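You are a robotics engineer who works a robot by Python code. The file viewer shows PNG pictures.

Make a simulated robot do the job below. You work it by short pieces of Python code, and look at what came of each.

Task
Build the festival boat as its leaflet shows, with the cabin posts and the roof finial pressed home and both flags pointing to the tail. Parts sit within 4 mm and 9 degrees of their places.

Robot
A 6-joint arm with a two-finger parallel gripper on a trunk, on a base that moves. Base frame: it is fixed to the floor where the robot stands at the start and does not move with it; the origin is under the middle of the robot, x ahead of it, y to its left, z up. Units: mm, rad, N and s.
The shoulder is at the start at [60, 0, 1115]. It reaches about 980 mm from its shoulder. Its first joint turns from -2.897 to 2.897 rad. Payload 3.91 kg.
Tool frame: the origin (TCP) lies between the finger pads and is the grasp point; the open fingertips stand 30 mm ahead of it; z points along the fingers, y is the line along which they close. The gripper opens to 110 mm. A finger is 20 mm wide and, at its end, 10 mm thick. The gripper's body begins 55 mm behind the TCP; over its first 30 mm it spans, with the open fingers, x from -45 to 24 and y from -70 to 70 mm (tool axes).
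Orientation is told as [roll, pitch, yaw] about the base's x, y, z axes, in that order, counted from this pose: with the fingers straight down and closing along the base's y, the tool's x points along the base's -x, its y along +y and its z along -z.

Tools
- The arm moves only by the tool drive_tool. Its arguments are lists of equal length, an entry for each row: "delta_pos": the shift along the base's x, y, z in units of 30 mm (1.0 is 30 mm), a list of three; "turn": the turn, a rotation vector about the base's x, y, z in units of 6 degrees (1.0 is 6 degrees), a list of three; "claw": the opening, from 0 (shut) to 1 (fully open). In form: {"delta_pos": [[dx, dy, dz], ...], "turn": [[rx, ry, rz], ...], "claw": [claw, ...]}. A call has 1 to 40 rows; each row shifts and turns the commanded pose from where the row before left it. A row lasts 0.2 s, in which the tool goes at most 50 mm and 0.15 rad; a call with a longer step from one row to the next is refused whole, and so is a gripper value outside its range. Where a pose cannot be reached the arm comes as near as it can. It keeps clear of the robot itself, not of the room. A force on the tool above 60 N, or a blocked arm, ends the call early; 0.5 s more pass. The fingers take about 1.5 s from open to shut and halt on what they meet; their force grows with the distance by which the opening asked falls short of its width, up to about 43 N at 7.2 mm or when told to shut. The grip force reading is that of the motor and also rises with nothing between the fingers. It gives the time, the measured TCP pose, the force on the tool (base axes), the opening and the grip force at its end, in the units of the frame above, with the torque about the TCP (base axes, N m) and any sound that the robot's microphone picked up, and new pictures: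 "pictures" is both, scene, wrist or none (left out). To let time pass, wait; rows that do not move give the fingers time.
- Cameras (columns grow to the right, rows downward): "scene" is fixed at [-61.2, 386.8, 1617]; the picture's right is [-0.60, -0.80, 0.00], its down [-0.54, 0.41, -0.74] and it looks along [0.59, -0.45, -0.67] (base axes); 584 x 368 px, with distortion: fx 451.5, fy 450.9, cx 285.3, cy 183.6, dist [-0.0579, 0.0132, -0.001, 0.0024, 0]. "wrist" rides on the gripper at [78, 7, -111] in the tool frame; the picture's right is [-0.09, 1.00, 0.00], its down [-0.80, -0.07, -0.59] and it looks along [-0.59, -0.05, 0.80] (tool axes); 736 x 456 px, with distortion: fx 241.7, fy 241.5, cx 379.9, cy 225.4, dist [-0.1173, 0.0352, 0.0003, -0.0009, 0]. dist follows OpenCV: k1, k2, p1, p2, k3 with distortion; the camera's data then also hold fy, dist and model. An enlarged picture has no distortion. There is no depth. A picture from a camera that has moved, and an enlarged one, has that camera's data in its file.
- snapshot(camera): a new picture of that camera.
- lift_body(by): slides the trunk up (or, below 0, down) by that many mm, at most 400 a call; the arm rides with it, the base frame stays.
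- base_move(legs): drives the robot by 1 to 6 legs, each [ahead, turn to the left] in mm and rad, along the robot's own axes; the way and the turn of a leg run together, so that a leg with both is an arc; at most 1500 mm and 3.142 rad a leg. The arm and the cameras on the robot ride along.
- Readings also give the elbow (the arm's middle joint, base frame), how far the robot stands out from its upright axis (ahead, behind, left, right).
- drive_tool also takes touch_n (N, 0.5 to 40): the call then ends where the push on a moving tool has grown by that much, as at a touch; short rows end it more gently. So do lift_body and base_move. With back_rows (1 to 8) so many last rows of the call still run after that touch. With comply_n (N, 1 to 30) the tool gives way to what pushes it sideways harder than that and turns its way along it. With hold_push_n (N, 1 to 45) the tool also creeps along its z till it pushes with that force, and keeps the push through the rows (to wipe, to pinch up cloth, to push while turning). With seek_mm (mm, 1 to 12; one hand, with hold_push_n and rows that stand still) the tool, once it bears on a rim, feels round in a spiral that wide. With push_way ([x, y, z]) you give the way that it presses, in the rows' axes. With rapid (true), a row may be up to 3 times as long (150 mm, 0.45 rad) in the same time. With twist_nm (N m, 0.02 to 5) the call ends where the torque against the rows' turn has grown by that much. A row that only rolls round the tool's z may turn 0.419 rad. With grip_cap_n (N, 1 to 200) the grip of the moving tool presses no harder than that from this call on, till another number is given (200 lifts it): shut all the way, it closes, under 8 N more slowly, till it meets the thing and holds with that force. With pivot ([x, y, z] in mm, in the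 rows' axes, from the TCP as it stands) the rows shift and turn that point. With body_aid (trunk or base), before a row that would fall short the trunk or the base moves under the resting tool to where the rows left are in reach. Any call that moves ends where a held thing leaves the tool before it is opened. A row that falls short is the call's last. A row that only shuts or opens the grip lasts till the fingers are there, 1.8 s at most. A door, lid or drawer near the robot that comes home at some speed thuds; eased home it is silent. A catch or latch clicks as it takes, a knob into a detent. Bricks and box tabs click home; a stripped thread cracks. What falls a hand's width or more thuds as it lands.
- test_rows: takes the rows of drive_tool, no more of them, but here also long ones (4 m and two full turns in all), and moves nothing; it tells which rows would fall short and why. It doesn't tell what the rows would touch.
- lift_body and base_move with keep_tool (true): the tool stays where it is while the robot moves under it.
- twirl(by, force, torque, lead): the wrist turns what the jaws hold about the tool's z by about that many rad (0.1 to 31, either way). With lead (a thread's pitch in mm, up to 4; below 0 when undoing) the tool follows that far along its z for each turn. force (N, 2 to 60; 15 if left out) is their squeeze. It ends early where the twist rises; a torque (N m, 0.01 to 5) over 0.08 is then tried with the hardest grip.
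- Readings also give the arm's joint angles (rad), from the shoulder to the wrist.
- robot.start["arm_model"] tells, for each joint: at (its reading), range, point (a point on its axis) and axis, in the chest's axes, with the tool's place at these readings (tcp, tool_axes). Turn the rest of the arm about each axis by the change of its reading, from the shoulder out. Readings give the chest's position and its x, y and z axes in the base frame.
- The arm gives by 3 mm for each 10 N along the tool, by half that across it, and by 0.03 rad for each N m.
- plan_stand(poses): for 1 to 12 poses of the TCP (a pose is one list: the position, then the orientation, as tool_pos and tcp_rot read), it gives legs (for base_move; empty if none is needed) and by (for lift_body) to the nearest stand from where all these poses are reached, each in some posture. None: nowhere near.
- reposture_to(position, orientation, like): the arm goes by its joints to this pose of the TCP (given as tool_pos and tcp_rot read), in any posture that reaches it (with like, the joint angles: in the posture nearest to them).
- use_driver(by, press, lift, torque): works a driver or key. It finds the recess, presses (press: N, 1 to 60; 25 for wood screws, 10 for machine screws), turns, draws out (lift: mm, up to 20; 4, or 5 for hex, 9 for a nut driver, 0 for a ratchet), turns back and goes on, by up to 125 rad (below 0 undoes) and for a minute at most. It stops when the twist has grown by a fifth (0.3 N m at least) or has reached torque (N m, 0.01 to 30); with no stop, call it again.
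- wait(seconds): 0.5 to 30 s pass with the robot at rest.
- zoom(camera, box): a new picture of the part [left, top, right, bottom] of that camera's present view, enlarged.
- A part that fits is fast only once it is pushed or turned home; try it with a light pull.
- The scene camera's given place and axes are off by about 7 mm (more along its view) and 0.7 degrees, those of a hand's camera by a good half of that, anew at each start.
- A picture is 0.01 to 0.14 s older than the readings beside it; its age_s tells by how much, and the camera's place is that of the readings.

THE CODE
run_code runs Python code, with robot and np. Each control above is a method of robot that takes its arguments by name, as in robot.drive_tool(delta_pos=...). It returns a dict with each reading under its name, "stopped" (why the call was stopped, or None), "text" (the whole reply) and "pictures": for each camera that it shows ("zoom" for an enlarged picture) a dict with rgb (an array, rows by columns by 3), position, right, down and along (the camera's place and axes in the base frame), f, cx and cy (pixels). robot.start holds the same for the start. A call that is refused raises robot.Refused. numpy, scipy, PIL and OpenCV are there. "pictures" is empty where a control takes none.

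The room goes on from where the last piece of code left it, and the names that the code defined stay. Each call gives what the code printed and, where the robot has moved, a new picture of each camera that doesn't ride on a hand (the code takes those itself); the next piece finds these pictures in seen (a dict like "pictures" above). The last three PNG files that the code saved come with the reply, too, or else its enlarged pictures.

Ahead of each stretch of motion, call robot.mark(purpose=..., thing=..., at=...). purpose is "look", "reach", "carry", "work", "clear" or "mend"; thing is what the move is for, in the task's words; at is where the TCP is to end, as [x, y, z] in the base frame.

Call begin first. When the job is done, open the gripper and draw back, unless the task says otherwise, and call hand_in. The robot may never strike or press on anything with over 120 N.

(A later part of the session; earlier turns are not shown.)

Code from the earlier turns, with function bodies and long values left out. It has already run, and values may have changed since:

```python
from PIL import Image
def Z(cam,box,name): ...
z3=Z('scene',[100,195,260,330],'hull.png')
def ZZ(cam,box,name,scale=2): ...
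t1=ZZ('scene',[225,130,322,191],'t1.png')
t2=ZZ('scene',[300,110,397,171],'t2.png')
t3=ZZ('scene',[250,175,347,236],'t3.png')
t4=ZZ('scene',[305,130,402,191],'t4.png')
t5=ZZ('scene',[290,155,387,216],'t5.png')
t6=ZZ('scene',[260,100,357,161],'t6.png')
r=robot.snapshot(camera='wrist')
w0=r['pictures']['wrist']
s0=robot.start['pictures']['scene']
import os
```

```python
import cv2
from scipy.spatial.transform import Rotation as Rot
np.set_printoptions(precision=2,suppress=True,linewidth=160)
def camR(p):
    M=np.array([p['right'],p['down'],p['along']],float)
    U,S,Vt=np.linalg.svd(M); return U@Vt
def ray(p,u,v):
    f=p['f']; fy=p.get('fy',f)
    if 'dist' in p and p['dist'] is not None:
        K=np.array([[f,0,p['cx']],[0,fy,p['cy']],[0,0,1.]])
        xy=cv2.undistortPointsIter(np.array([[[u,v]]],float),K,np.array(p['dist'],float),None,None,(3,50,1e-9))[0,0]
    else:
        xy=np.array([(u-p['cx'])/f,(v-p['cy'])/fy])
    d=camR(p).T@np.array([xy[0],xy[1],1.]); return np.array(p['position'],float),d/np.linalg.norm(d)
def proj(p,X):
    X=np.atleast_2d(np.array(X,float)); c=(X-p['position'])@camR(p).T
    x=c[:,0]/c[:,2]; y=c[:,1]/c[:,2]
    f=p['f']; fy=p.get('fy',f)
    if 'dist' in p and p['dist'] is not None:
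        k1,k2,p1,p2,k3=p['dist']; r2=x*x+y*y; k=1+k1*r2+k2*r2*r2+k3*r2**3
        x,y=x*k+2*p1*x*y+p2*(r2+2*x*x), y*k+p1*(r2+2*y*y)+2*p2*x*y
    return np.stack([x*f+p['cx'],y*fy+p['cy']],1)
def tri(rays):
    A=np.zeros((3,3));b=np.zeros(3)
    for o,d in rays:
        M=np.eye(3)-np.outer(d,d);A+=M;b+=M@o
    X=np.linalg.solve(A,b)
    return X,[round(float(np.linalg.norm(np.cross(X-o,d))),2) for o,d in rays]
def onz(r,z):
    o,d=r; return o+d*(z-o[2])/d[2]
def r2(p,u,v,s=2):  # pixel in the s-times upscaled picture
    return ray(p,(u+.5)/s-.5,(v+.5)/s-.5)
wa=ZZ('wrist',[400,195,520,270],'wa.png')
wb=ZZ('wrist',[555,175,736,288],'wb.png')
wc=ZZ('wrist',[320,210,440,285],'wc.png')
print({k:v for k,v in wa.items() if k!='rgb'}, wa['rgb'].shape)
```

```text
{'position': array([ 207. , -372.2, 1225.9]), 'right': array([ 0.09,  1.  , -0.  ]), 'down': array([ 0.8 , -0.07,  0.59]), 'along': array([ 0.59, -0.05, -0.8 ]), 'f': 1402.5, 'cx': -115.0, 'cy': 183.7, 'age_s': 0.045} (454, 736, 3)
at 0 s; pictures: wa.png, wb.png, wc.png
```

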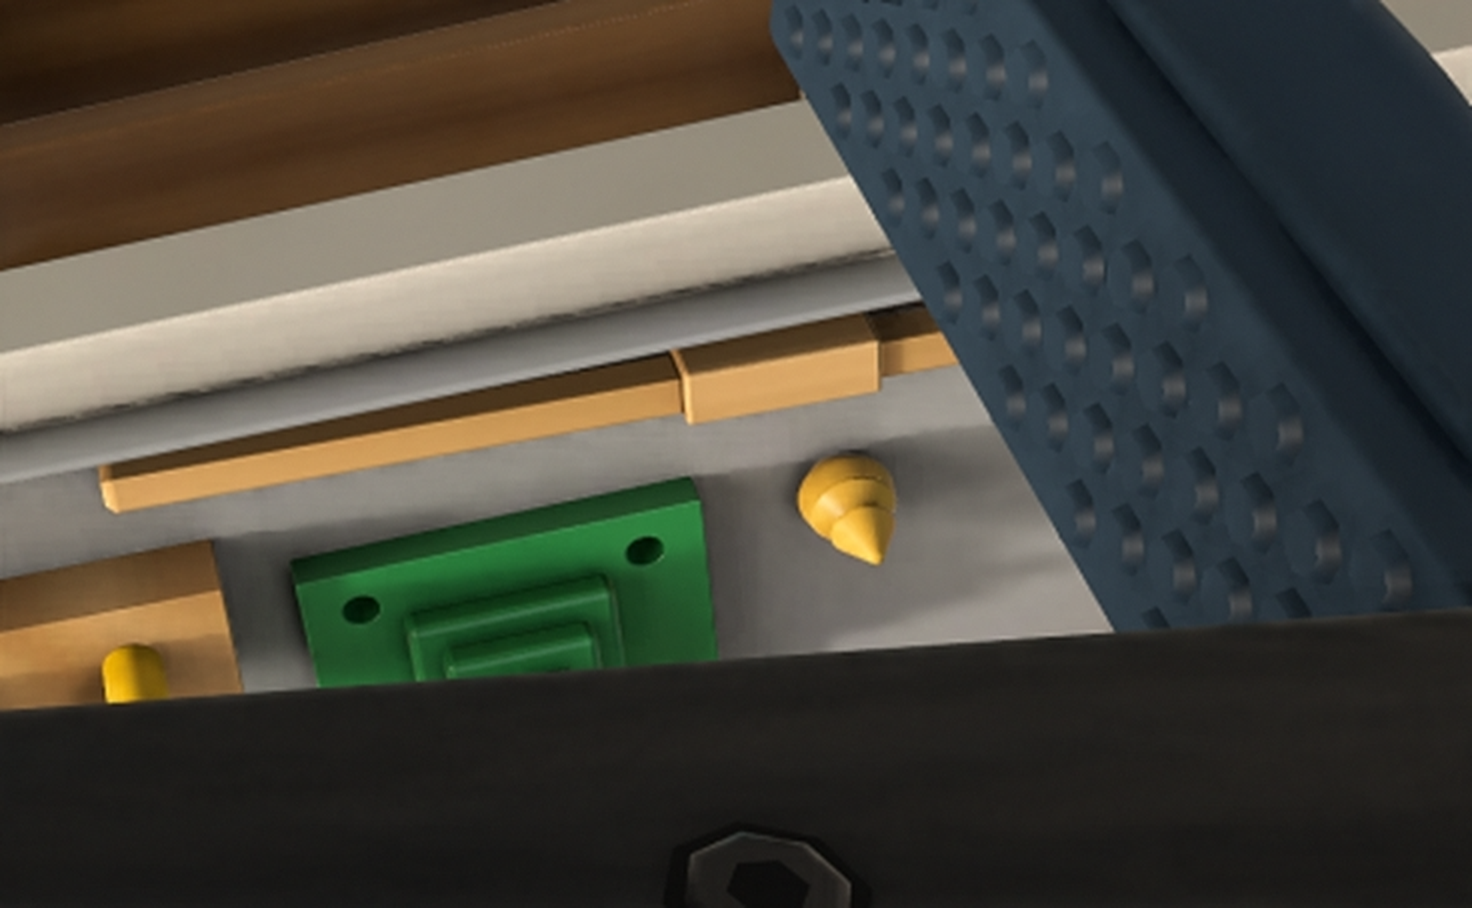

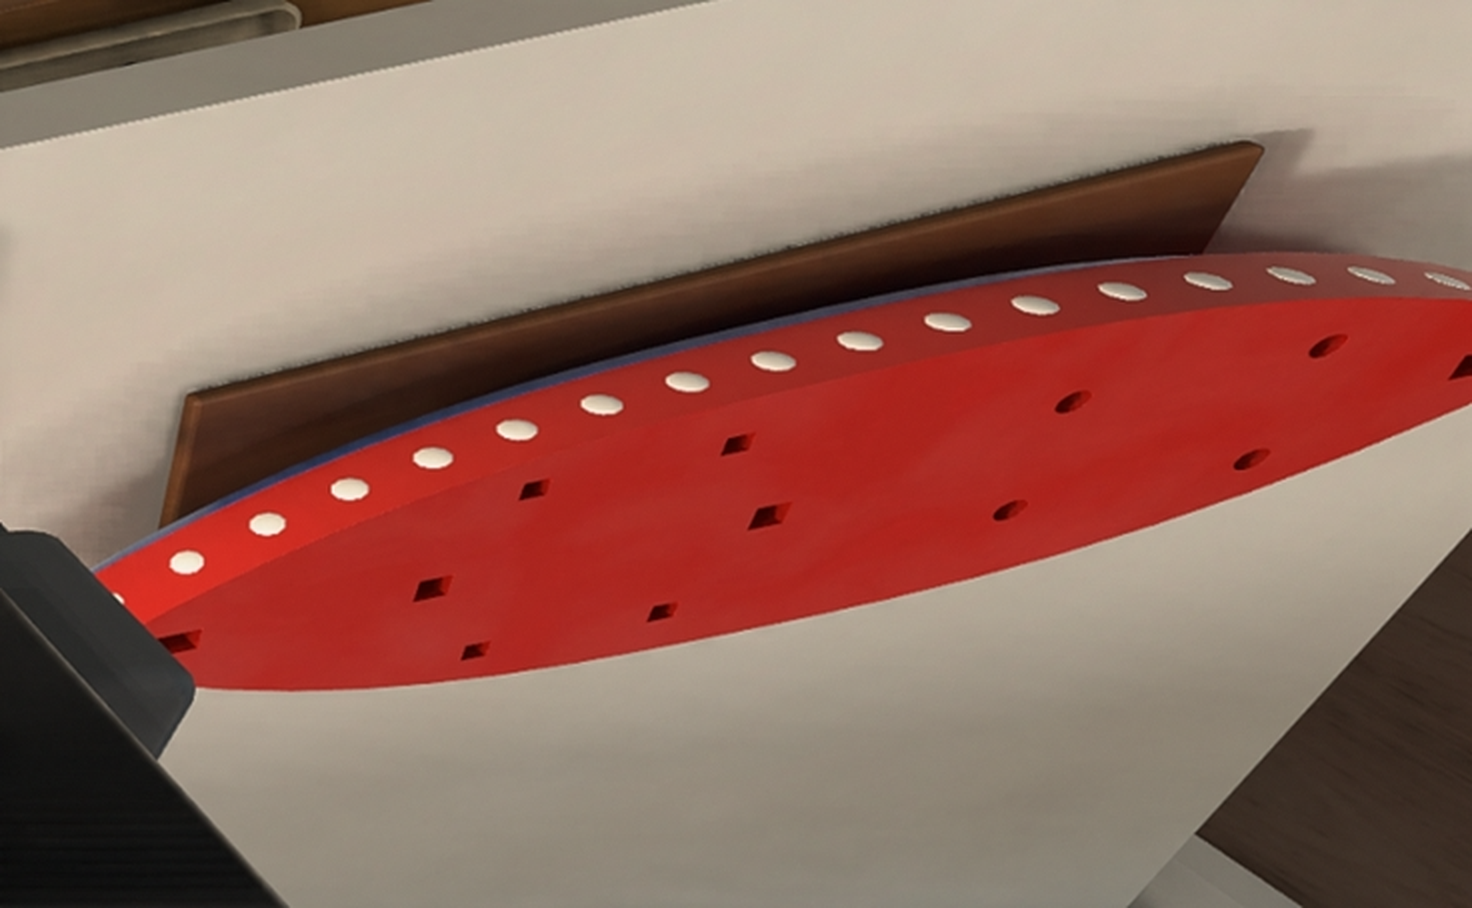

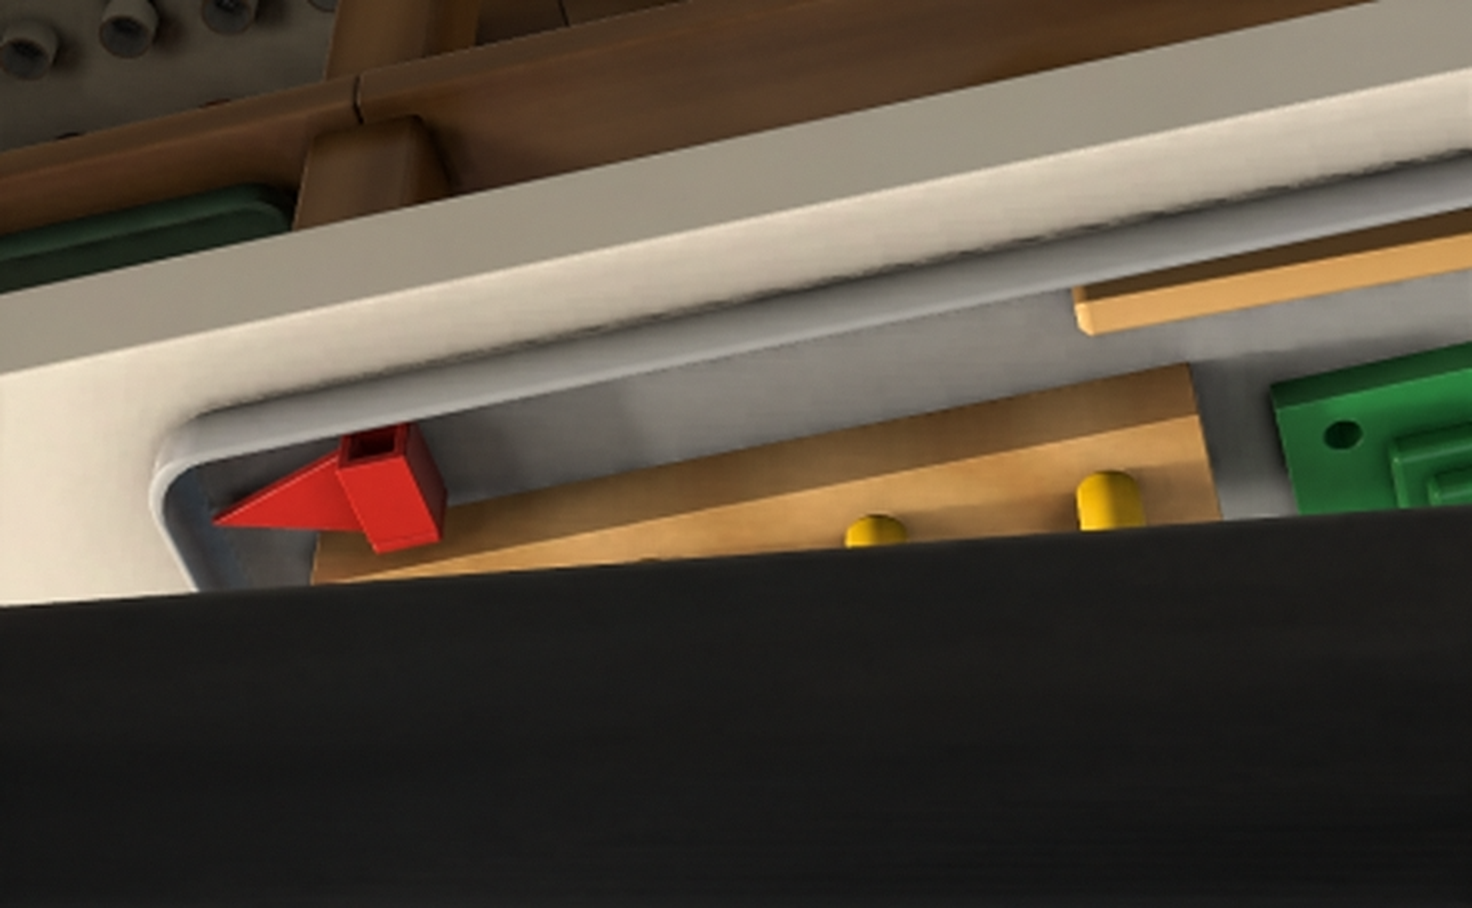

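```python
h1=ZZ('scene',[108,250,208,320],'h1.png')
h2=ZZ('scene',[150,205,250,275],'h2.png')
P={}
P['finial tip']=[r2(wa,878,563),r2(t5,368,457)]
P['roof hole a']=[r2(wa,644,550),r2(t5,468,425)]
P['roof hole b']=[r2(wa,361,610),r2(t5,619,304)]
P['roof corner a']=[r2(wa,700,500),r2(t5,472,474)]
P['roof corner a low']=[r2(wa,692,477),r2(t5,470,494)]
P['flag tip']=[r2(wc,213,524),r2(t4,1095,247)]
P['block corner top']=[r2(wc,1197,414),r2(t4,580,564)]
P['block corner low']=[r2(wc,1187,364),r2(t4,574,613)]
zz={'pA':((1327,346),(197.5,271)),'pB':((1250,460),(164,243)),'pC':((1072,402),(256,223.5)),'pD':((1009,510),(222,197.5)),
'm1':((769,516),(300.5,161)),'m2':((432,588),(376,101)),'r1':((737,444),(345,168)),'r2':((533,489),(388,132.5)),'r3':((662,612),(290,129)),'r4':((475,651),(333,95.5))}
for k,(a_,b_) in zz.items(): P[k]=[r2(wb,*a_),ray(z3,*b_)]
P['base c1']=[r2(wb,1262,148),ray(z3,218,342)]
P['base c2']=[r2(wb,187,397),ray(z3,457,137)]
for k,v in P.items(): print(k,*tri(v))
```

```text
finial tip [ 561.37 -196.08  822.91] [4.46, 4.46]
roof hole a [ 570.39 -233.87  804.45] [4.57, 4.57]
roof hole b [ 580.79 -288.13  804.23] [5.05, 5.05]
roof corner a [ 558.45 -224.36  804.3 ] [4.81, 4.81]
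roof corner a low [ 558.24 -224.28  798.03] [4.48, 4.48]
flag tip [ 584.81 -509.16  802.27] [6.35, 6.35]
block corner top [ 565.92 -316.98  812.05] [5.08, 5.08]
block corner low [ 565.97 -317.04  797.21] [5.19, 5.19]
pA [526.29 300.09 845.  ] [1.82, 1.82]
pB [565.27 309.88 844.83] [2.02, 2.02]
pC [539.55 246.36 845.01] [2.11, 2.11]
pD [578.55 256.49 844.69] [2.15, 2.15]
m1 [574.58 190.36 844.64] [2.49, 2.49]
m2 [594.44 109.21 844.67] [2.86, 2.86]
r1 [546.41 165.35 844.88] [2.48, 2.48]
r2 [558.31 118.79 844.45] [2.72, 2.72]
r3 [610.35 181.46 844.73] [2.8, 2.8]
r4 [622.22 135.06 844.53] [3.0, 3.0]
base c1 [492.5  308.86 800.4 ] [1.71, 1.71]
base c2 [555.77  56.93 796.74] [2.85, 2.85]
at 0 s; pictures: h1.png, h2.png
```

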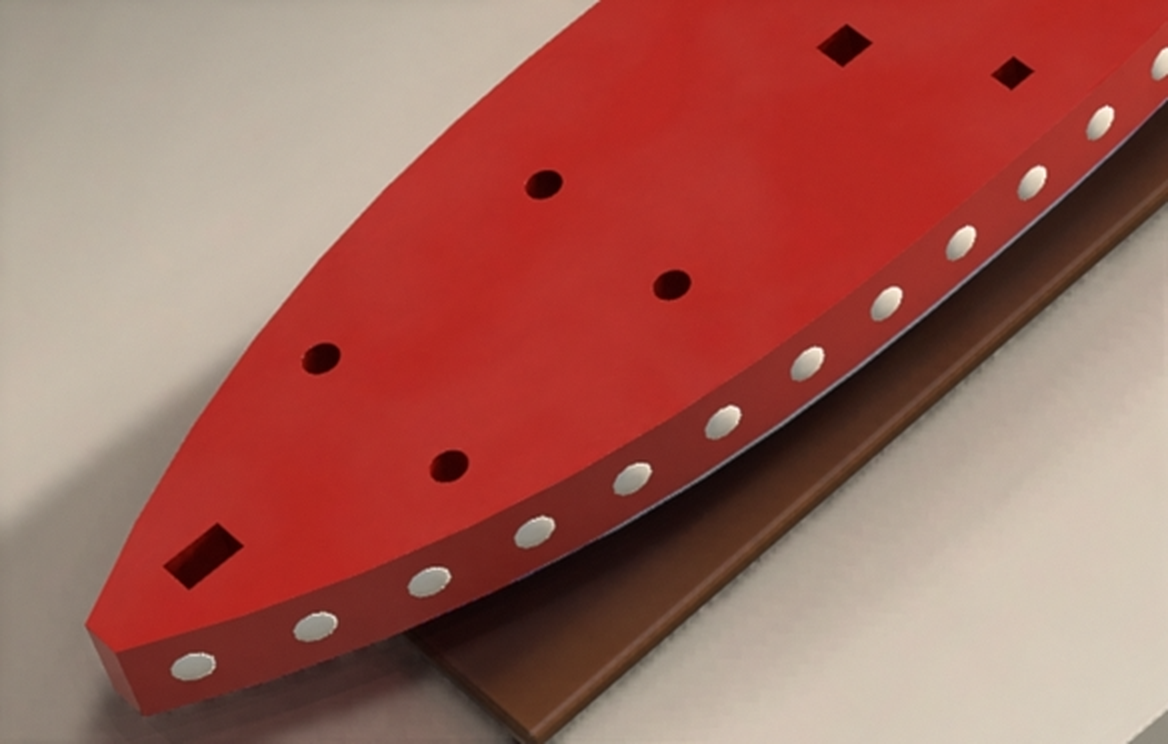

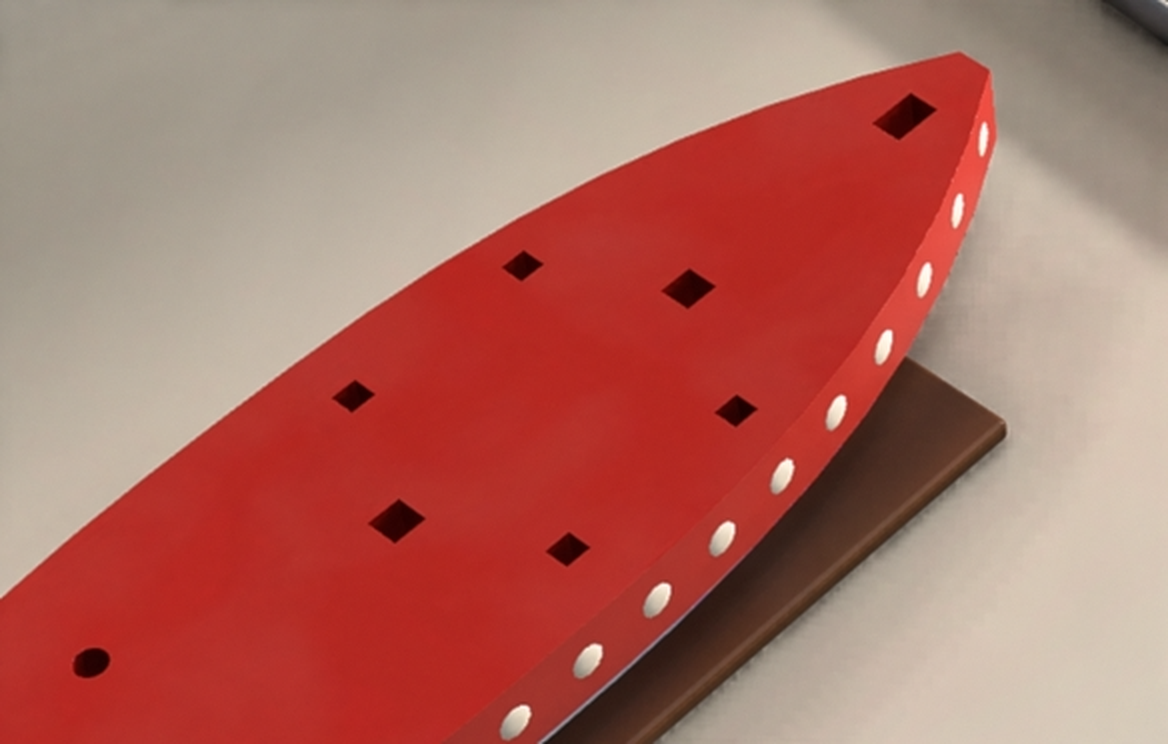

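```python
F=797.
def pts(p,L,z):
    return np.array([onz(r2(p,u,v),z) for u,v in L])
def show(n,A):
    print(n); print(np.round(A,1).tolist())
    print('   seg',np.round(np.linalg.norm(np.diff(np.vstack([A,A[:1]]),axis=0),axis=1),1).tolist())
def vh(p,top,bot,zb):
    B=onz(r2(p,*bot),zb); o,d=r2(p,*top)
    t=np.dot((B-o)[:2],d[:2])/np.dot(d[:2],d[:2]); return (o+t*d)[2]-zb
print('tail thick',vh(t1,(361,468),(361,503),F),'head',vh(t1,(867,340),(866,374),F),'rail',vh(t2,(126,410),(124,434),F),'mast',vh(t6,(584,218),(582,246),F),'sail',vh(t3,(272,338),(273,380),F),'flag',vh(t4,(213,483),(208,525),F))
print('post h',vh(t4,(604,312),(581,497),812), vh(t4,(607,276),(581,497),812))
show('tail',pts(t1,[(144,327),(232,332),(310,362),(370,391),(361,468),(290,443),(215,400),(140,344)],F+12))
show('tail peg',pts(t1,[(367,422),(450,424),(450,450),(365,453)],F+10))
show('head',pts(t1,[(645,193),(758,166),(798,198),(806,245),(805,285),(817,296),(858,294),(892,311),(867,340),(830,344),(778,333),(748,298),(738,258),(708,222)],F+12))
show('head peg',pts(t1,[(650,150),(693,140),(716,174),(672,184)],F+10))
show('rail1',pts(t2,[(196,263),(274,277),(208,424),(124,410)],F+8))
show('rail1 pegs',pts(t2,[(310,308),(262,414)],F+7))
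show('rail2',pts(t2,[(496,423),(750,381),(779,427),(521,471)],F+8))
show('rail2 pegs',pts(t2,[(517,394),(698,365)],F+7))
show('mast long',pts(t6,[(128,482),(568,211),(653,157),(700,133)],F+9))
show('mast short',pts(t5,[(879,296),(585,516),(476,598),(417,641)],F+9))
show('orange tube',pts(t3,[(312,148),(371,161),(272,338),(213,326)],F+14))
show('orange',pts(t3,[(185,133),(504,213),(386,388),(99,314)],F+8))
show('pink1 tube',pts(t3,[(465,447),(670,537),(640,578),(430,487)],F+14))
show('pink1',pts(t3,[(515,407),(734,483),(571,677),(378,567)],F+8))
show('pink2 tube',pts(t2,[(455,460),(495,483),(358,573),(318,549)],F+14))
show('pink2',pts(t2,[(391,444),(557,540),(441,641),(235,521)],F+8))
show('yel1 tube',pts(t1,[(946,495),(972,529),(815,582),(790,547)],F+14))
show('yel1',pts(t1,[(903,464),(1013,599),(842,632),(766,536)],F+8))
show('yel2 tube',pts(t2,[(336,130),(442,195),(407,215),(301,149)],F+14))
show('yel2',pts(t2,[(368,131),(496,184),(349,262),(266,184)],F+8))
show('flag1',pts(t4,[(226,415),(270,439),(213,483),(165,457)],F+14)); print(onz(r2(t4,94,399),F+7))
show('flag2',pts(t4,[(960,291),(990,266),(1068,304),(1038,331)],F+14)); print(onz(r2(t4,1095,247),F+7))
show('roof',pts(t5,[(476,186),(684,300),(472,474),(261,354)],F+7))
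show('posts',pts(t4,[(581,497),(698,405),(808,319),(918,236)],812))
show('block',pts(t4,[(473,510),(580,564),(1013,228),(920,180)],812))
show('tray',np.array([onz(r2(s0,u,v),F+12) for u,v in [(412,347),(627,215),(805,303),(597,475)]]))
show('table edge',np.array([onz(r2(s0,u,v),F-3) for u,v in [(300,720),(620,480),(940,215)]]))
show('leaflet',np.array([onz(r2(s0,u,v),F-3) for u,v in [(316,388),(540,260),(243,328)]]))
show('tail slot',pts(h1,[(163,566),(217,522),(244,547),(190,590)],844.8))
show('head slot',pts(h2,[(873,123),(911,93),(937,109),(899,140)],844.8))
show('mast slot',pts(h2,[(368,523),(399,499),(426,518),(396,543)],844.8))
show('rail slot',pts(h2,[(546,551),(569,532),(590,548),(566,567)],844.8))
```

```text
tail thick 10.595200985459087 head 10.400360448467723 rail 7.461316758449357 mast 8.908393942935277 sail 12.563905254730798 flag 12.792581837918533
post h 53.909476789094015 63.987535219485835
tail
[[825.0, -110.3, 809.0], [810.8, -126.0, 809.0], [790.3, -134.4, 809.0], [772.9, -139.6, 809.0], [751.1, -122.2, 809.0], [768.4, -114.2, 809.0], [792.0, -108.9, 809.0], [820.1, -106.1, 809.0]]
   seg [21.1, 22.2, 18.2, 27.9, 19.1, 24.2, 28.3, 6.4]
tail peg
[[765.9, -134.0, 807.0], [753.7, -149.0, 807.0], [746.0, -143.6, 807.0], [757.0, -127.3, 807.0]]
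   seg [19.4, 9.4, 19.7, 11.2]
head
[[795.2, -236.2, 809.0], [787.2, -264.9, 809.0], [771.1, -264.8, 809.0], [755.1, -255.0, 809.0], [743.0, -245.3, 809.0], [737.9, -245.0, 809.0], [732.6, -253.2, 809.0], [722.6, -255.7, 809.0], [717.6, -244.1, 809.0], [721.7, -236.2, 809.0], [732.4, -229.0, 809.0], [747.2, -231.3, 809.0], [761.0, -238.8, 809.0], [776.7, -241.6, 809.0]]
   seg [29.7, 16.2, 18.7, 15.6, 5.1, 9.8, 10.3, 12.6, 8.9, 12.9, 15.1, 15.6, 15.9, 19.3]
head peg
[[810.7, -249.2, 807.0], [807.5, -260.1, 807.0], [793.0, -256.3, 807.0], [796.3, -245.2, 807.0]]
   seg [11.4, 15.0, 11.5, 14.9]
rail1
[[787.3, -374.8, 805.0], [770.6, -386.8, 805.0], [733.5, -333.5, 805.0], [750.4, -320.6, 805.0]]
   seg [20.5, 64.9, 21.3, 65.6]
rail1 pegs
[[755.9, -386.3, 804.0], [729.5, -347.7, 804.0]]
   seg [46.8, 46.8]
rail2
[[690.9, -390.4, 805.0], [665.5, -452.5, 805.0], [647.6, -445.0, 805.0], [672.9, -382.2, 805.0]]
   seg [67.1, 19.4, 67.6, 19.8]
rail2 pegs
[[697.5, -403.6, 804.0], [679.0, -447.9, 804.0]]
   seg [48.0, 48.0]
mast long
[[836.4, -237.1, 806.0], [863.5, -400.8, 806.0], [869.8, -435.4, 806.0], [871.1, -453.1, 806.0]]
   seg [165.9, 35.2, 17.7, 218.8]
mast short
[[539.7, -331.9, 806.0], [526.6, -231.2, 806.0], [521.9, -196.0, 806.0], [519.7, -177.6, 806.0]]
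   seg [101.6, 35.6, 18.5, 155.6]
orange tube
[[653.0, -122.5, 811.0], [641.8, -130.3, 811.0], [610.2, -80.7, 811.0], [620.7, -72.8, 811.0]]
   seg [13.6, 58.8, 13.1, 59.2]
orange
[[679.2, -106.7, 805.0], [616.1, -147.3, 805.0], [588.5, -94.5, 805.0], [643.4, -58.9, 805.0]]
   seg [75.0, 59.5, 65.4, 59.7]
pink1 tube
[[560.1, -93.7, 811.0], [514.7, -111.4, 811.0], [509.5, -99.5, 811.0], [555.4, -81.0, 811.0]]
   seg [48.8, 13.0, 49.4, 13.5]
pink1
[[567.7, -112.8, 805.0], [522.9, -135.4, 805.0], [501.1, -75.2, 805.0], [548.4, -62.4, 805.0]]
   seg [50.2, 63.9, 49.0, 53.9]
pink2 tube
[[680.3, -366.7, 811.0], [667.7, -368.3, 811.0], [661.6, -319.0, 811.0], [674.2, -317.4, 811.0]]
   seg [12.7, 49.7, 12.7, 49.7]
pink2
[[700.1, -364.1, 805.0], [647.6, -370.8, 805.0], [636.0, -323.0, 805.0], [700.0, -313.8, 805.0]]
   seg [52.9, 49.2, 64.6, 50.3]
yel1 tube
[[660.5, -222.1, 811.0], [647.7, -219.4, 811.0], [654.8, -179.9, 811.0], [667.7, -182.7, 811.0]]
   seg [13.1, 40.2, 13.2, 40.1]
yel1
[[680.5, -225.7, 805.0], [628.7, -216.1, 805.0], [643.2, -178.5, 805.0], [679.4, -184.9, 805.0]]
   seg [52.7, 40.2, 36.8, 40.8]
yel2 tube
[[804.5, -436.9, 811.0], [765.7, -439.2, 811.0], [764.4, -426.0, 811.0], [803.4, -423.8, 811.0]]
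   seg [38.9, 13.2, 39.1, 13.1]
yel2
[[805.5, -449.4, 805.0], [767.0, -459.9, 805.0], [764.0, -406.4, 805.0], [803.2, -412.1, 805.0]]
   seg [39.9, 53.6, 39.7, 37.4]
flag1
[[648.5, -285.3, 811.0], [635.7, -287.7, 811.0], [631.7, -267.0, 811.0], [645.4, -264.2, 811.0]]
   seg [13.0, 21.2, 14.0, 21.3]
[ 677.86 -270.2   804.  ]
flag2
[[577.7, -455.5, 811.0], [580.1, -468.4, 811.0], [558.7, -472.4, 811.0], [555.9, -459.1, 811.0]]
   seg [13.1, 21.8, 13.6, 22.1]
[ 575.49 -501.71  804.  ]
roof
[[624.9, -286.5, 804.0], [566.8, -297.7, 804.0], [552.7, -222.0, 804.0], [610.3, -210.2, 804.0]]
   seg [59.2, 77.0, 58.9, 77.7]
posts
[[576.4, -330.0, 812.0], [584.0, -374.5, 812.0], [591.3, -417.9, 812.0], [598.0, -462.1, 812.0]]
   seg [45.2, 44.0, 44.7, 133.9]
block
[[587.9, -307.2, 812.0], [559.6, -313.7, 812.0], [586.3, -482.7, 812.0], [613.4, -478.7, 812.0]]
   seg [29.1, 171.1, 27.3, 173.4]
tray
[[815.3, -3.1, 809.0], [892.6, -450.2, 809.0], [556.7, -506.5, 809.0], [481.1, -62.0, 809.0]]
   seg [453.8, 340.6, 451.0, 339.4]
table edge
[[418.3, 350.5, 794.0], [468.4, -87.3, 794.0], [593.9, -888.8, 794.0]]
   seg [440.6, 811.3, 1251.7]
leaflet
[[836.1, 134.1, 794.0], [892.9, -274.4, 794.0], [1016.5, 164.4, 794.0]]
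   seg [412.4, 455.8, 182.9]
tail slot
[[536.2, 353.2, 844.8], [539.3, 341.3, 844.8], [530.8, 339.3, 844.8], [528.0, 351.1, 844.8]]
   seg [12.4, 8.7, 12.2, 8.4]
head slot
[[608.8, 52.5, 844.8], [611.6, 40.7, 844.8], [603.8, 38.7, 844.8], [600.8, 50.6, 844.8]]
   seg [12.1, 8.0, 12.3, 8.2]
mast slot
[[574.3, 195.8, 844.8], [576.2, 187.8, 844.8], [568.3, 185.6, 844.8], [566.1, 193.7, 844.8]]
   seg [8.3, 8.2, 8.3, 8.5]
rail slot
[[545.6, 170.0, 844.8], [547.2, 163.8, 844.8], [540.9, 162.4, 844.8], [539.5, 168.8, 844.8]]
   seg [6.4, 6.4, 6.5, 6.3]
at 0 s; pictures: none, as the robot has not moved
```

```python
g1=ZZ('scene',[440,60,540,160],'g1.png')
g2=ZZ('wrist',[440,150,580,270],'g2.png')
g3=ZZ('wrist',[200,160,340,280],'g3.png')
for n,(u,v) in {'leg L foot':(1095,203),'leg mid':(713,352),'leg R':(385,385)}.items(): print(n,onz(r2(w0,u,v),0))
for z in (0,100,200,300): print('base front',z,onz(r2(w0,960,127),z),onz(r2(w0,835,60),z),onz(r2(w0,1105,20),z))
for z in (100,150,200): print('shelf edge',z,onz(r2(w0,900,312),z),onz(r2(s0,600,600),z))
for z in (800,900,950): print('plate',z,onz(r2(s0,840,585),z),onz(r2(s0,645,735),z))
# leaflet: top corners lie on the planes normal to the bottom edge
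B1=onz(r2(s0,316,388),794);B2=onz(r2(s0,540,260),794); e=(B2-B1)/np.linalg.norm(B2-B1)
for B,(u,v) in ((B1,(209,177)),(B2,(467,72))):
    o,d=r2(s0,u,v); t=np.dot(B-o,e)/np.dot(d,e); print('leaf top',o+t*d, (o+t*d)-B)
print('table left end',onz(r2(s0,0,520),794),onz(r2(s0,155,735),794),'back',onz(r2(s0,0,440),794),onz(r2(s0,560,160),794))
```

```text
leg L foot [435.17 420.11   0.  ]
leg mid [ 759.3  -552.85    0.  ]
leg R [  759.54 -1567.49     0.  ]
base front 0 [260.96  64.62   0.  ] [ 121.31 -210.37    0.  ] [ 89.98 337.1    0.  ]
base front 100 [256.56  28.99 100.  ] [ 128.3  -223.57  100.  ] [ 99.52 279.24 100.  ]
base front 200 [252.16  -6.64 200.  ] [ 135.29 -236.77  200.  ] [109.07 221.38 200.  ]
base front 300 [247.76 -42.28 300.  ] [ 142.28 -249.98  300.  ] [118.61 163.52 300.  ]
shelf edge 100 [646.3  -71.65 100.  ] [ 699.93 -259.88  100.  ]
shelf edge 150 [626.8  -84.99 150.  ] [ 674.84 -238.56  150.  ]
shelf edge 200 [607.29 -98.34 200.  ] [ 649.76 -217.25  200.  ]
plate 800 [ 207.5  -177.24  800.  ] [207.26  97.25 800.  ]
plate 900 [ 174.61 -108.2   900.  ] [174.4  132.69 900.  ]
plate 950 [158.16 -73.68 950.  ] [157.97 150.41 950.  ]
leaf top [ 988.81  155.32 1050.92] [152.68  21.24 256.92]
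leaf top [1038.54 -254.14 1056.74] [145.6   20.25 262.74]
table left end [854.72 533.21 794.  ] [486.5  470.04 794.  ] back [993.58 504.32 794.  ] [1126.53 -486.64  794.  ]
at 0 s; pictures: g1.png, g2.png, g3.png
```

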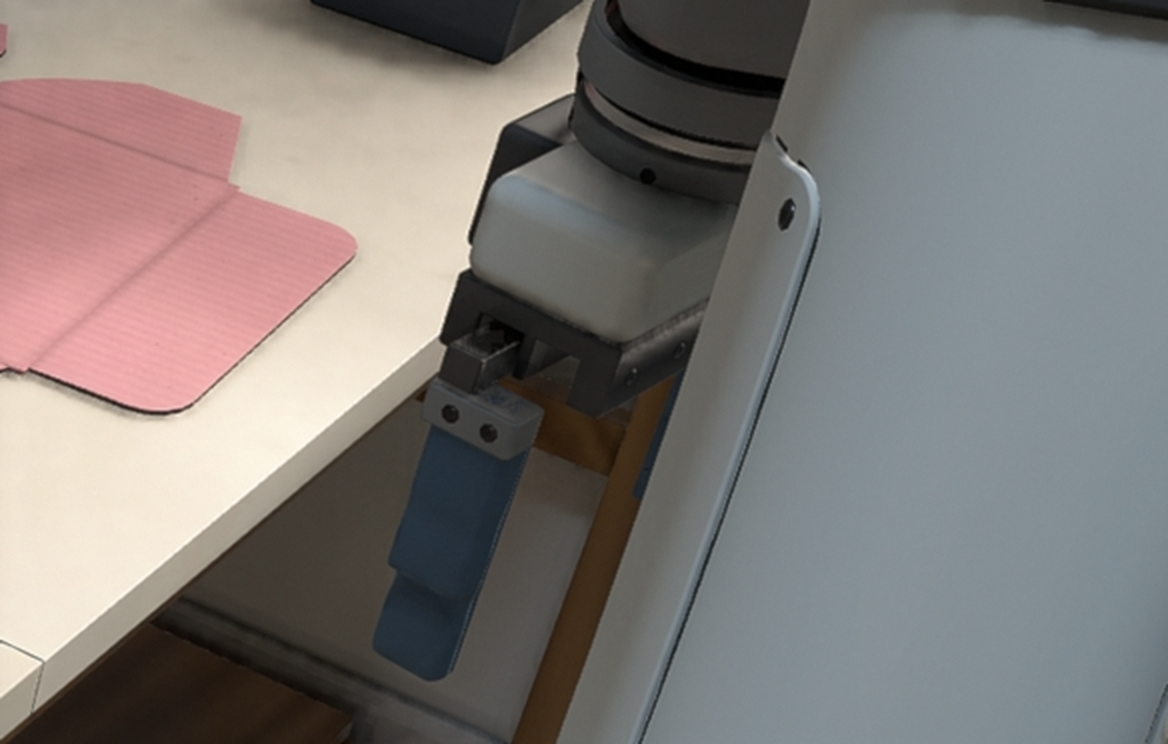

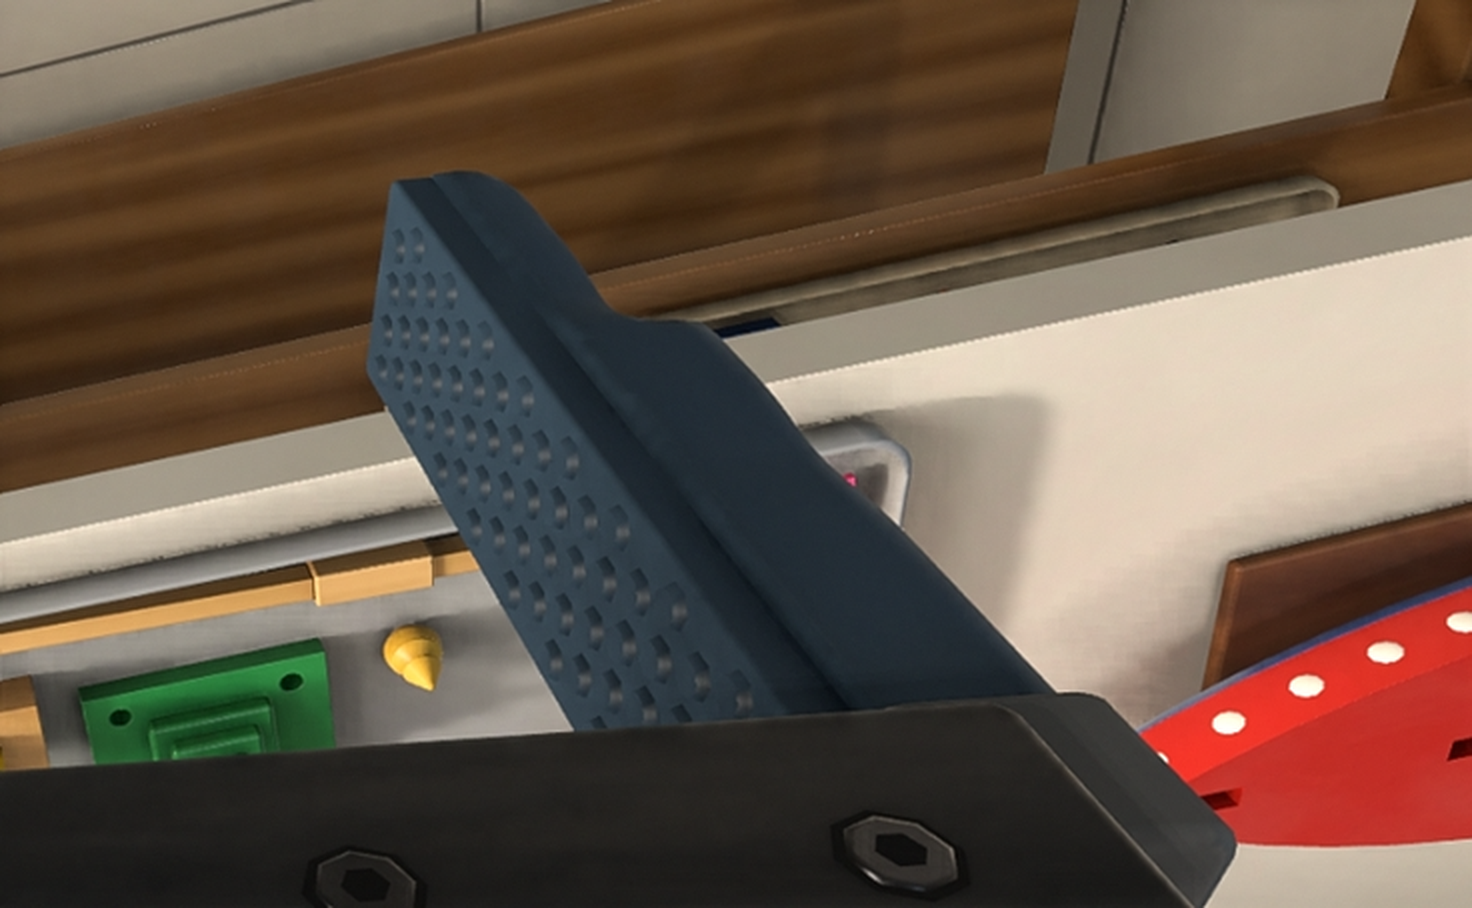

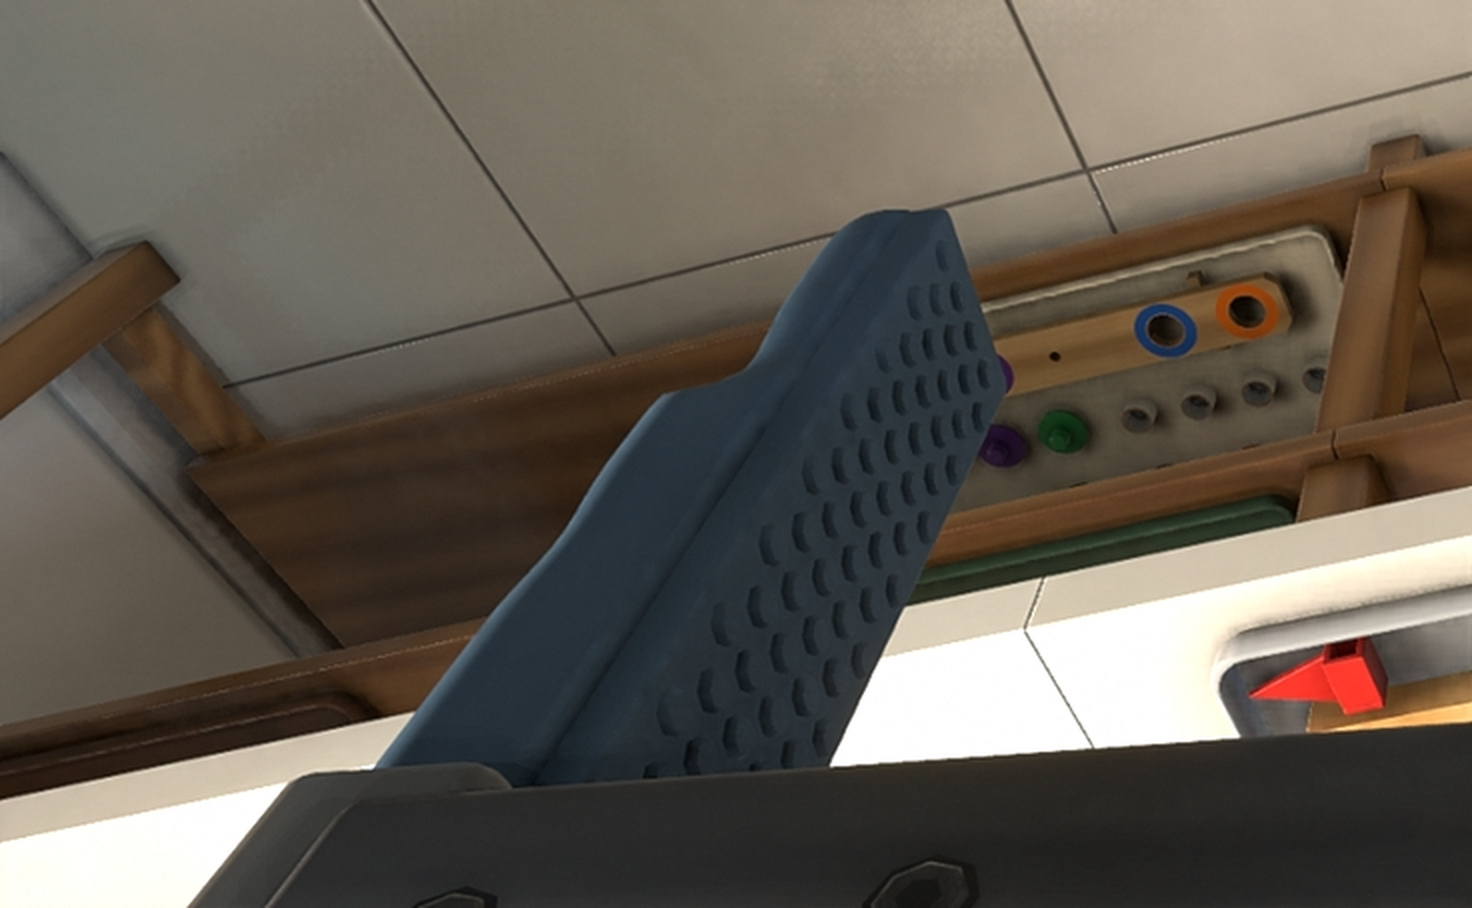

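```python
AM=robot.start['arm_model']
q0=np.array(AM['at']); PT=np.array(AM['point']); AX=np.array(AM['axis']); RG=np.array(AM['range'])
TA=np.array(AM['tool_axes']).T
def unit(v): v=np.array(v,float); return v/np.linalg.norm(v)
def rv(v): return Rot.from_rotvec(v).as_matrix()
def fk(q,full=False):
    R=np.eye(3);t=np.zeros(3);J=[]
    for i in range(7):
        J.append((R@PT[i]+t,R@AX[i]))
        if i==2: continue
        Ri=rv(unit(AX[i])*(q[i]-q0[i])); t=t+R@(PT[i]-Ri@PT[i]); R=R@Ri
    if full: return R@np.array(AM['tcp'])+t,R@TA,J
    return R@np.array(AM['tcp'])+t,R@TA
pz,Rz,Jz=fk(np.zeros(7),True)
print(pz,Rz); 
for j in Jz: print(j)
```

```text
[ 60.08  -0.03 975.09] [[ 1.  0.  0.]
 [-0.  1. -0.]
 [-0.  0.  1.]]
(array([  60. ,    0. , -159.8]), array([ 0.,  0., -1.]))
(array([60. ,  0. ,  0.2]), array([-0.,  1.,  0.]))
(array([ 60.  ,   0.01, 120.14]), array([0., 0., 0.]))
(array([ 97.79,   0.01, 400.12]), array([-0.,  1.,  0.]))
(array([ 59.98,  -0.02, 518.43]), array([0., 0., 1.]))
(array([ 60.06,  -0.05, 770.09]), array([-0.,  1.,  0.]))
(array([ 60.07,  -0.05, 840.09]), array([ 0., -0.,  1.]))
at 0 s; pictures: none, as the robot has not moved
```

```python
ez=np.array([0,0,1.])
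def Rz_(a): return rv([0,0,a])
def Ry_(a): return rv([0,a,0])
def ik(p,R,st):
    # st=(x,y,heading,chest z) -> list of q(7)
    Rb=Rz_(st[2]); pl=Rb.T@(np.array(p)-[st[0],st[1],st[3]]); Rl=Rb.T@R
    W=pl-205*Rl[:,2]-[60,0,0.2]
    az=np.arctan2(W[1],W[0]); r=np.hypot(W[0],W[1]); D=np.hypot(r,W[2])
    a=np.hypot(37.8,400);b=np.hypot(37.8,370); al=np.arctan2(37.8,400);be=np.arctan2(37.8,370)
    c=(D*D-a*a-b*b)/(2*a*b)
    if abs(c)>1: return []
    g=np.arccos(c); q4=g+al+be
    q2=np.arctan2(r,W[2])-np.arctan2(b*np.sin(g),a+b*np.cos(g))-al
    M=(Rz_(az)@Ry_(q2+q4)).T@Rl
    out=[]
    for s in (1,-1):
        q6=s*np.arccos(np.clip(M[2,2],-1,1)); q5=np.arctan2(s*M[1,2],s*M[0,2]); q7=np.arctan2(s*M[2,1],-s*M[2,0])
        out.append(np.array([-az,q2,0,q4,q5,q6,q7]))
    return out
def margin(q):
    m=np.minimum(q-RG[:,0],RG[:,1]-q); m[2]=9; m[3]=min(m[3],q[3]-0.4); return m.min()
def RZX(z,x):
    z=unit(z);x=np.array(x,float);x=unit(x-z*(x@z));return np.stack([x,np.cross(z,x),z],1)
R0=np.diag([-1.,1,-1])
def rpy2R(r): return Rot.from_euler('xyz',r).as_matrix()@R0
def R2rpy(R): return Rot.from_matrix(R@R0.T).as_euler('xyz')
print(ik([285,-377.8,1115],R0,(0,0,0,1115.7)))
def hv(deg): return np.array([np.cos(np.radians(deg)),np.sin(np.radians(deg)),0])
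def pickR(Ldeg,t,cam=+1):
    # hand leans by t towards L; cam=+1: camera on the side away from L (upper side); t=0 & cam=-1: camera towards L
    L=hv(Ldeg);t=np.radians(t)
    return RZX(-np.cos(t)*ez-np.sin(t)*L, cam*(np.sin(t)*ez-np.cos(t)*L))
bdir=unit([606.2-533.6,45.6-346.2,0]); ndir=np.cross(ez,bdir)
def upright(udeg,topn):
    u=hv(udeg); A=np.stack([u,ez,np.cross(u,ez)],1); B=np.stack([ez,topn,np.cross(ez,topn)],1); return B@A.T
def mk(tip,R): return (np.array(tip,float)-25*R[:,2],R)
def poses(tt=35,th=45,tf=45):
    Q={}
    R=pickR(15,tt);Q['tail pick']=mk([780,-124,802],R);Q['tail place']=mk([532,353,862],upright(52,ndir)@R)
    R=pickR(165,th);Q['head pick']=mk([770,-250,802],R);Q['head place']=mk([608,40,868],upright(165,ndir)@R)
    R=pickR(100,tf);Q['f1 pick']=mk([655,-274,804],R);Q['f1 place']=mk([570,205,1050],upright(100,ndir)@R)
    R=pickR(10,tf);Q['f2 pick']=mk([570,-480,804],R);Q['f2 place']=mk([590,125,990],upright(10,ndir)@R)
    Q['post pick']=mk([598,-462,850],pickR(10,0));Q['post place']=mk([526,300,885],pickR(13,0))
    Q['mastL pick']=mk([855,-350,802],pickR(99,0,-1))
    Q['yel2 pick']=mk([785,-431,806],pickR(3,0,-1))
    Rn=RZX(ndir,ez)
    Q['rail near']=mk([552,142,856],Rn);Q['sail low']=mk([574,190,910],Rn);Q['sail hi']=mk([574,190,1090],Rn);Q['sail2 low']=mk([594,109,905],Rn)
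    return Q
def report(st,Q):
    for k,(p,R) in Q.items():
        s=ik(p,R,st); print(k.ljust(11),np.round(p-205*R[:,2]),[(np.round(q[[0,1,3,4,5,6]],2).tolist(),round(margin(q),2)) for q in s])
Q=poses()
best=[]
for x in range(60,301,20):
  for y in range(-200,161,20):
    m=min(max([margin(q) for z in (1000,1060,1120,1180) for q in ik(p,R,(x,y,0.15,z))]+[-9]) for p,R in Q.values())
    best.append((round(m,2),x,y))
best.sort(reverse=True);print(best[:12])
report((best[0][1],best[0][2],0.15,1180),Q)
```

```text
[array([ 1.03,  0.2 ,  0.  ,  1.99,  0.  ,  0.96, -1.03]), array([ 1.03,  0.2 ,  0.  ,  1.99, -3.14, -0.96,  2.11])]
[(np.float64(-0.07), 300, -200), (np.float64(-0.09), 300, -180), (np.float64(-0.09), 280, -180), (np.float64(-0.1), 300, -120), (np.float64(-0.11), 280, -120), (np.float64(-0.11), 260, -180), (np.float64(-0.11), 220, -100), (np.float64(-0.11), 200, -100), (np.float64(-0.11), 100, -40), (np.float64(-0.12), 300, -160), (np.float64(-0.12), 280, -160), (np.float64(-0.12), 260, -120)]
tail pick   [907. -90. 990.] [([-0.03, 1.13, 1.61, -0.05, 1.01, -0.04], np.float64(0.93)), ([-0.03, 1.13, 1.61, 3.09, -1.01, 3.11], np.float64(-0.23))]
tail place  [697. 474. 967.] []
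head pick   [ 613. -208.  965.] [([0.22, 1.13, 2.45, -3.0, 1.22, 0.09], np.float64(-0.13)), ([0.22, 1.13, 2.45, 0.15, -1.22, -3.05], np.float64(-0.05))]
head place  [ 766.   78. 1031.] [([-0.43, 0.97, 1.9, 0.28, 1.05, -3.03], np.float64(-0.03)), ([-0.43, 0.97, 1.9, -2.86, -1.05, 0.11], np.float64(0.0))]
f1 pick     [ 627. -114.  967.] [([-0.13, 1.11, 2.4, -1.82, 0.81, 0.51], np.float64(0.17)), ([-0.13, 1.11, 2.4, 1.32, -0.81, -2.63], np.float64(0.17))]
f1 place    [ 728.  243. 1213.] [([-0.72, 0.71, 1.68, 0.43, 1.44, -2.73], np.float64(0.28)), ([-0.72, 0.71, 1.68, -2.71, -1.44, 0.42], np.float64(0.15))]
f2 pick     [ 730. -452.  967.] [([0.76, 1.1, 1.93, -0.71, 0.87, -0.11], np.float64(0.64)), ([0.76, 1.1, 1.93, 2.43, -0.87, 3.03], np.float64(-0.03))]
f2 place    [ 748.  163. 1153.] [([-0.59, 0.75, 1.84, 0.36, 1.29, -2.88], np.float64(0.13)), ([-0.59, 0.75, 1.84, -2.78, -1.29, 0.27], np.float64(0.08))]
post pick   [ 598. -462. 1080.] [([1.0, 0.75, 2.33, 0.0, 0.06, -1.02], np.float64(0.24)), ([1.0, 0.75, 2.33, -3.14, -0.06, 2.12], np.float64(-0.28))]
post place  [ 526.  300. 1115.] [([-1.09, 0.81, 1.86, 0.0, 0.47, 1.02], np.float64(0.71)), ([-1.09, 0.81, 1.86, -3.14, -0.47, -2.12], np.float64(-0.28))]
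mastL pick  [ 855. -350. 1032.] [([0.46, 1.0, 1.79, 0.0, 0.36, 1.1], np.float64(0.78)), ([0.46, 1.0, 1.79, -3.14, -0.36, -2.04], np.float64(-0.28))]
yel2 pick   [ 785. -431. 1036.] [([0.66, 0.95, 1.9, 0.0, 0.29, 2.58], np.float64(0.43)), ([0.66, 0.95, 1.9, -3.14, -0.29, -0.57], np.float64(-0.28))]
rail near   [328.  88. 856.] [([-1.53, 1.41, 2.16, -1.69, 1.62, 0.43], np.float64(0.38)), ([-1.53, 1.41, 2.16, 1.46, -1.62, -2.71], np.float64(0.29))]
sail low    [350. 136. 910.] [([-1.45, 1.23, 2.18, -1.77, 1.63, 0.27], np.float64(0.38)), ([-1.45, 1.23, 2.18, 1.37, -1.63, -2.88], np.float64(0.13))]
sail hi     [ 350.  136. 1090.] [([-1.45, 0.71, 2.43, -1.78, 1.57, -0.0], np.float64(0.13)), ([-1.45, 0.71, 2.43, 1.36, -1.57, 3.14], np.float64(-0.14))]
sail2 low   [370.  55. 905.] [([-1.38, 1.31, 2.35, -1.82, 1.71, 0.5], np.float64(0.22)), ([-1.38, 1.31, 2.35, 1.32, -1.71, -2.64], np.float64(0.22))]
at 0 s; pictures: none, as the robot has not moved
```

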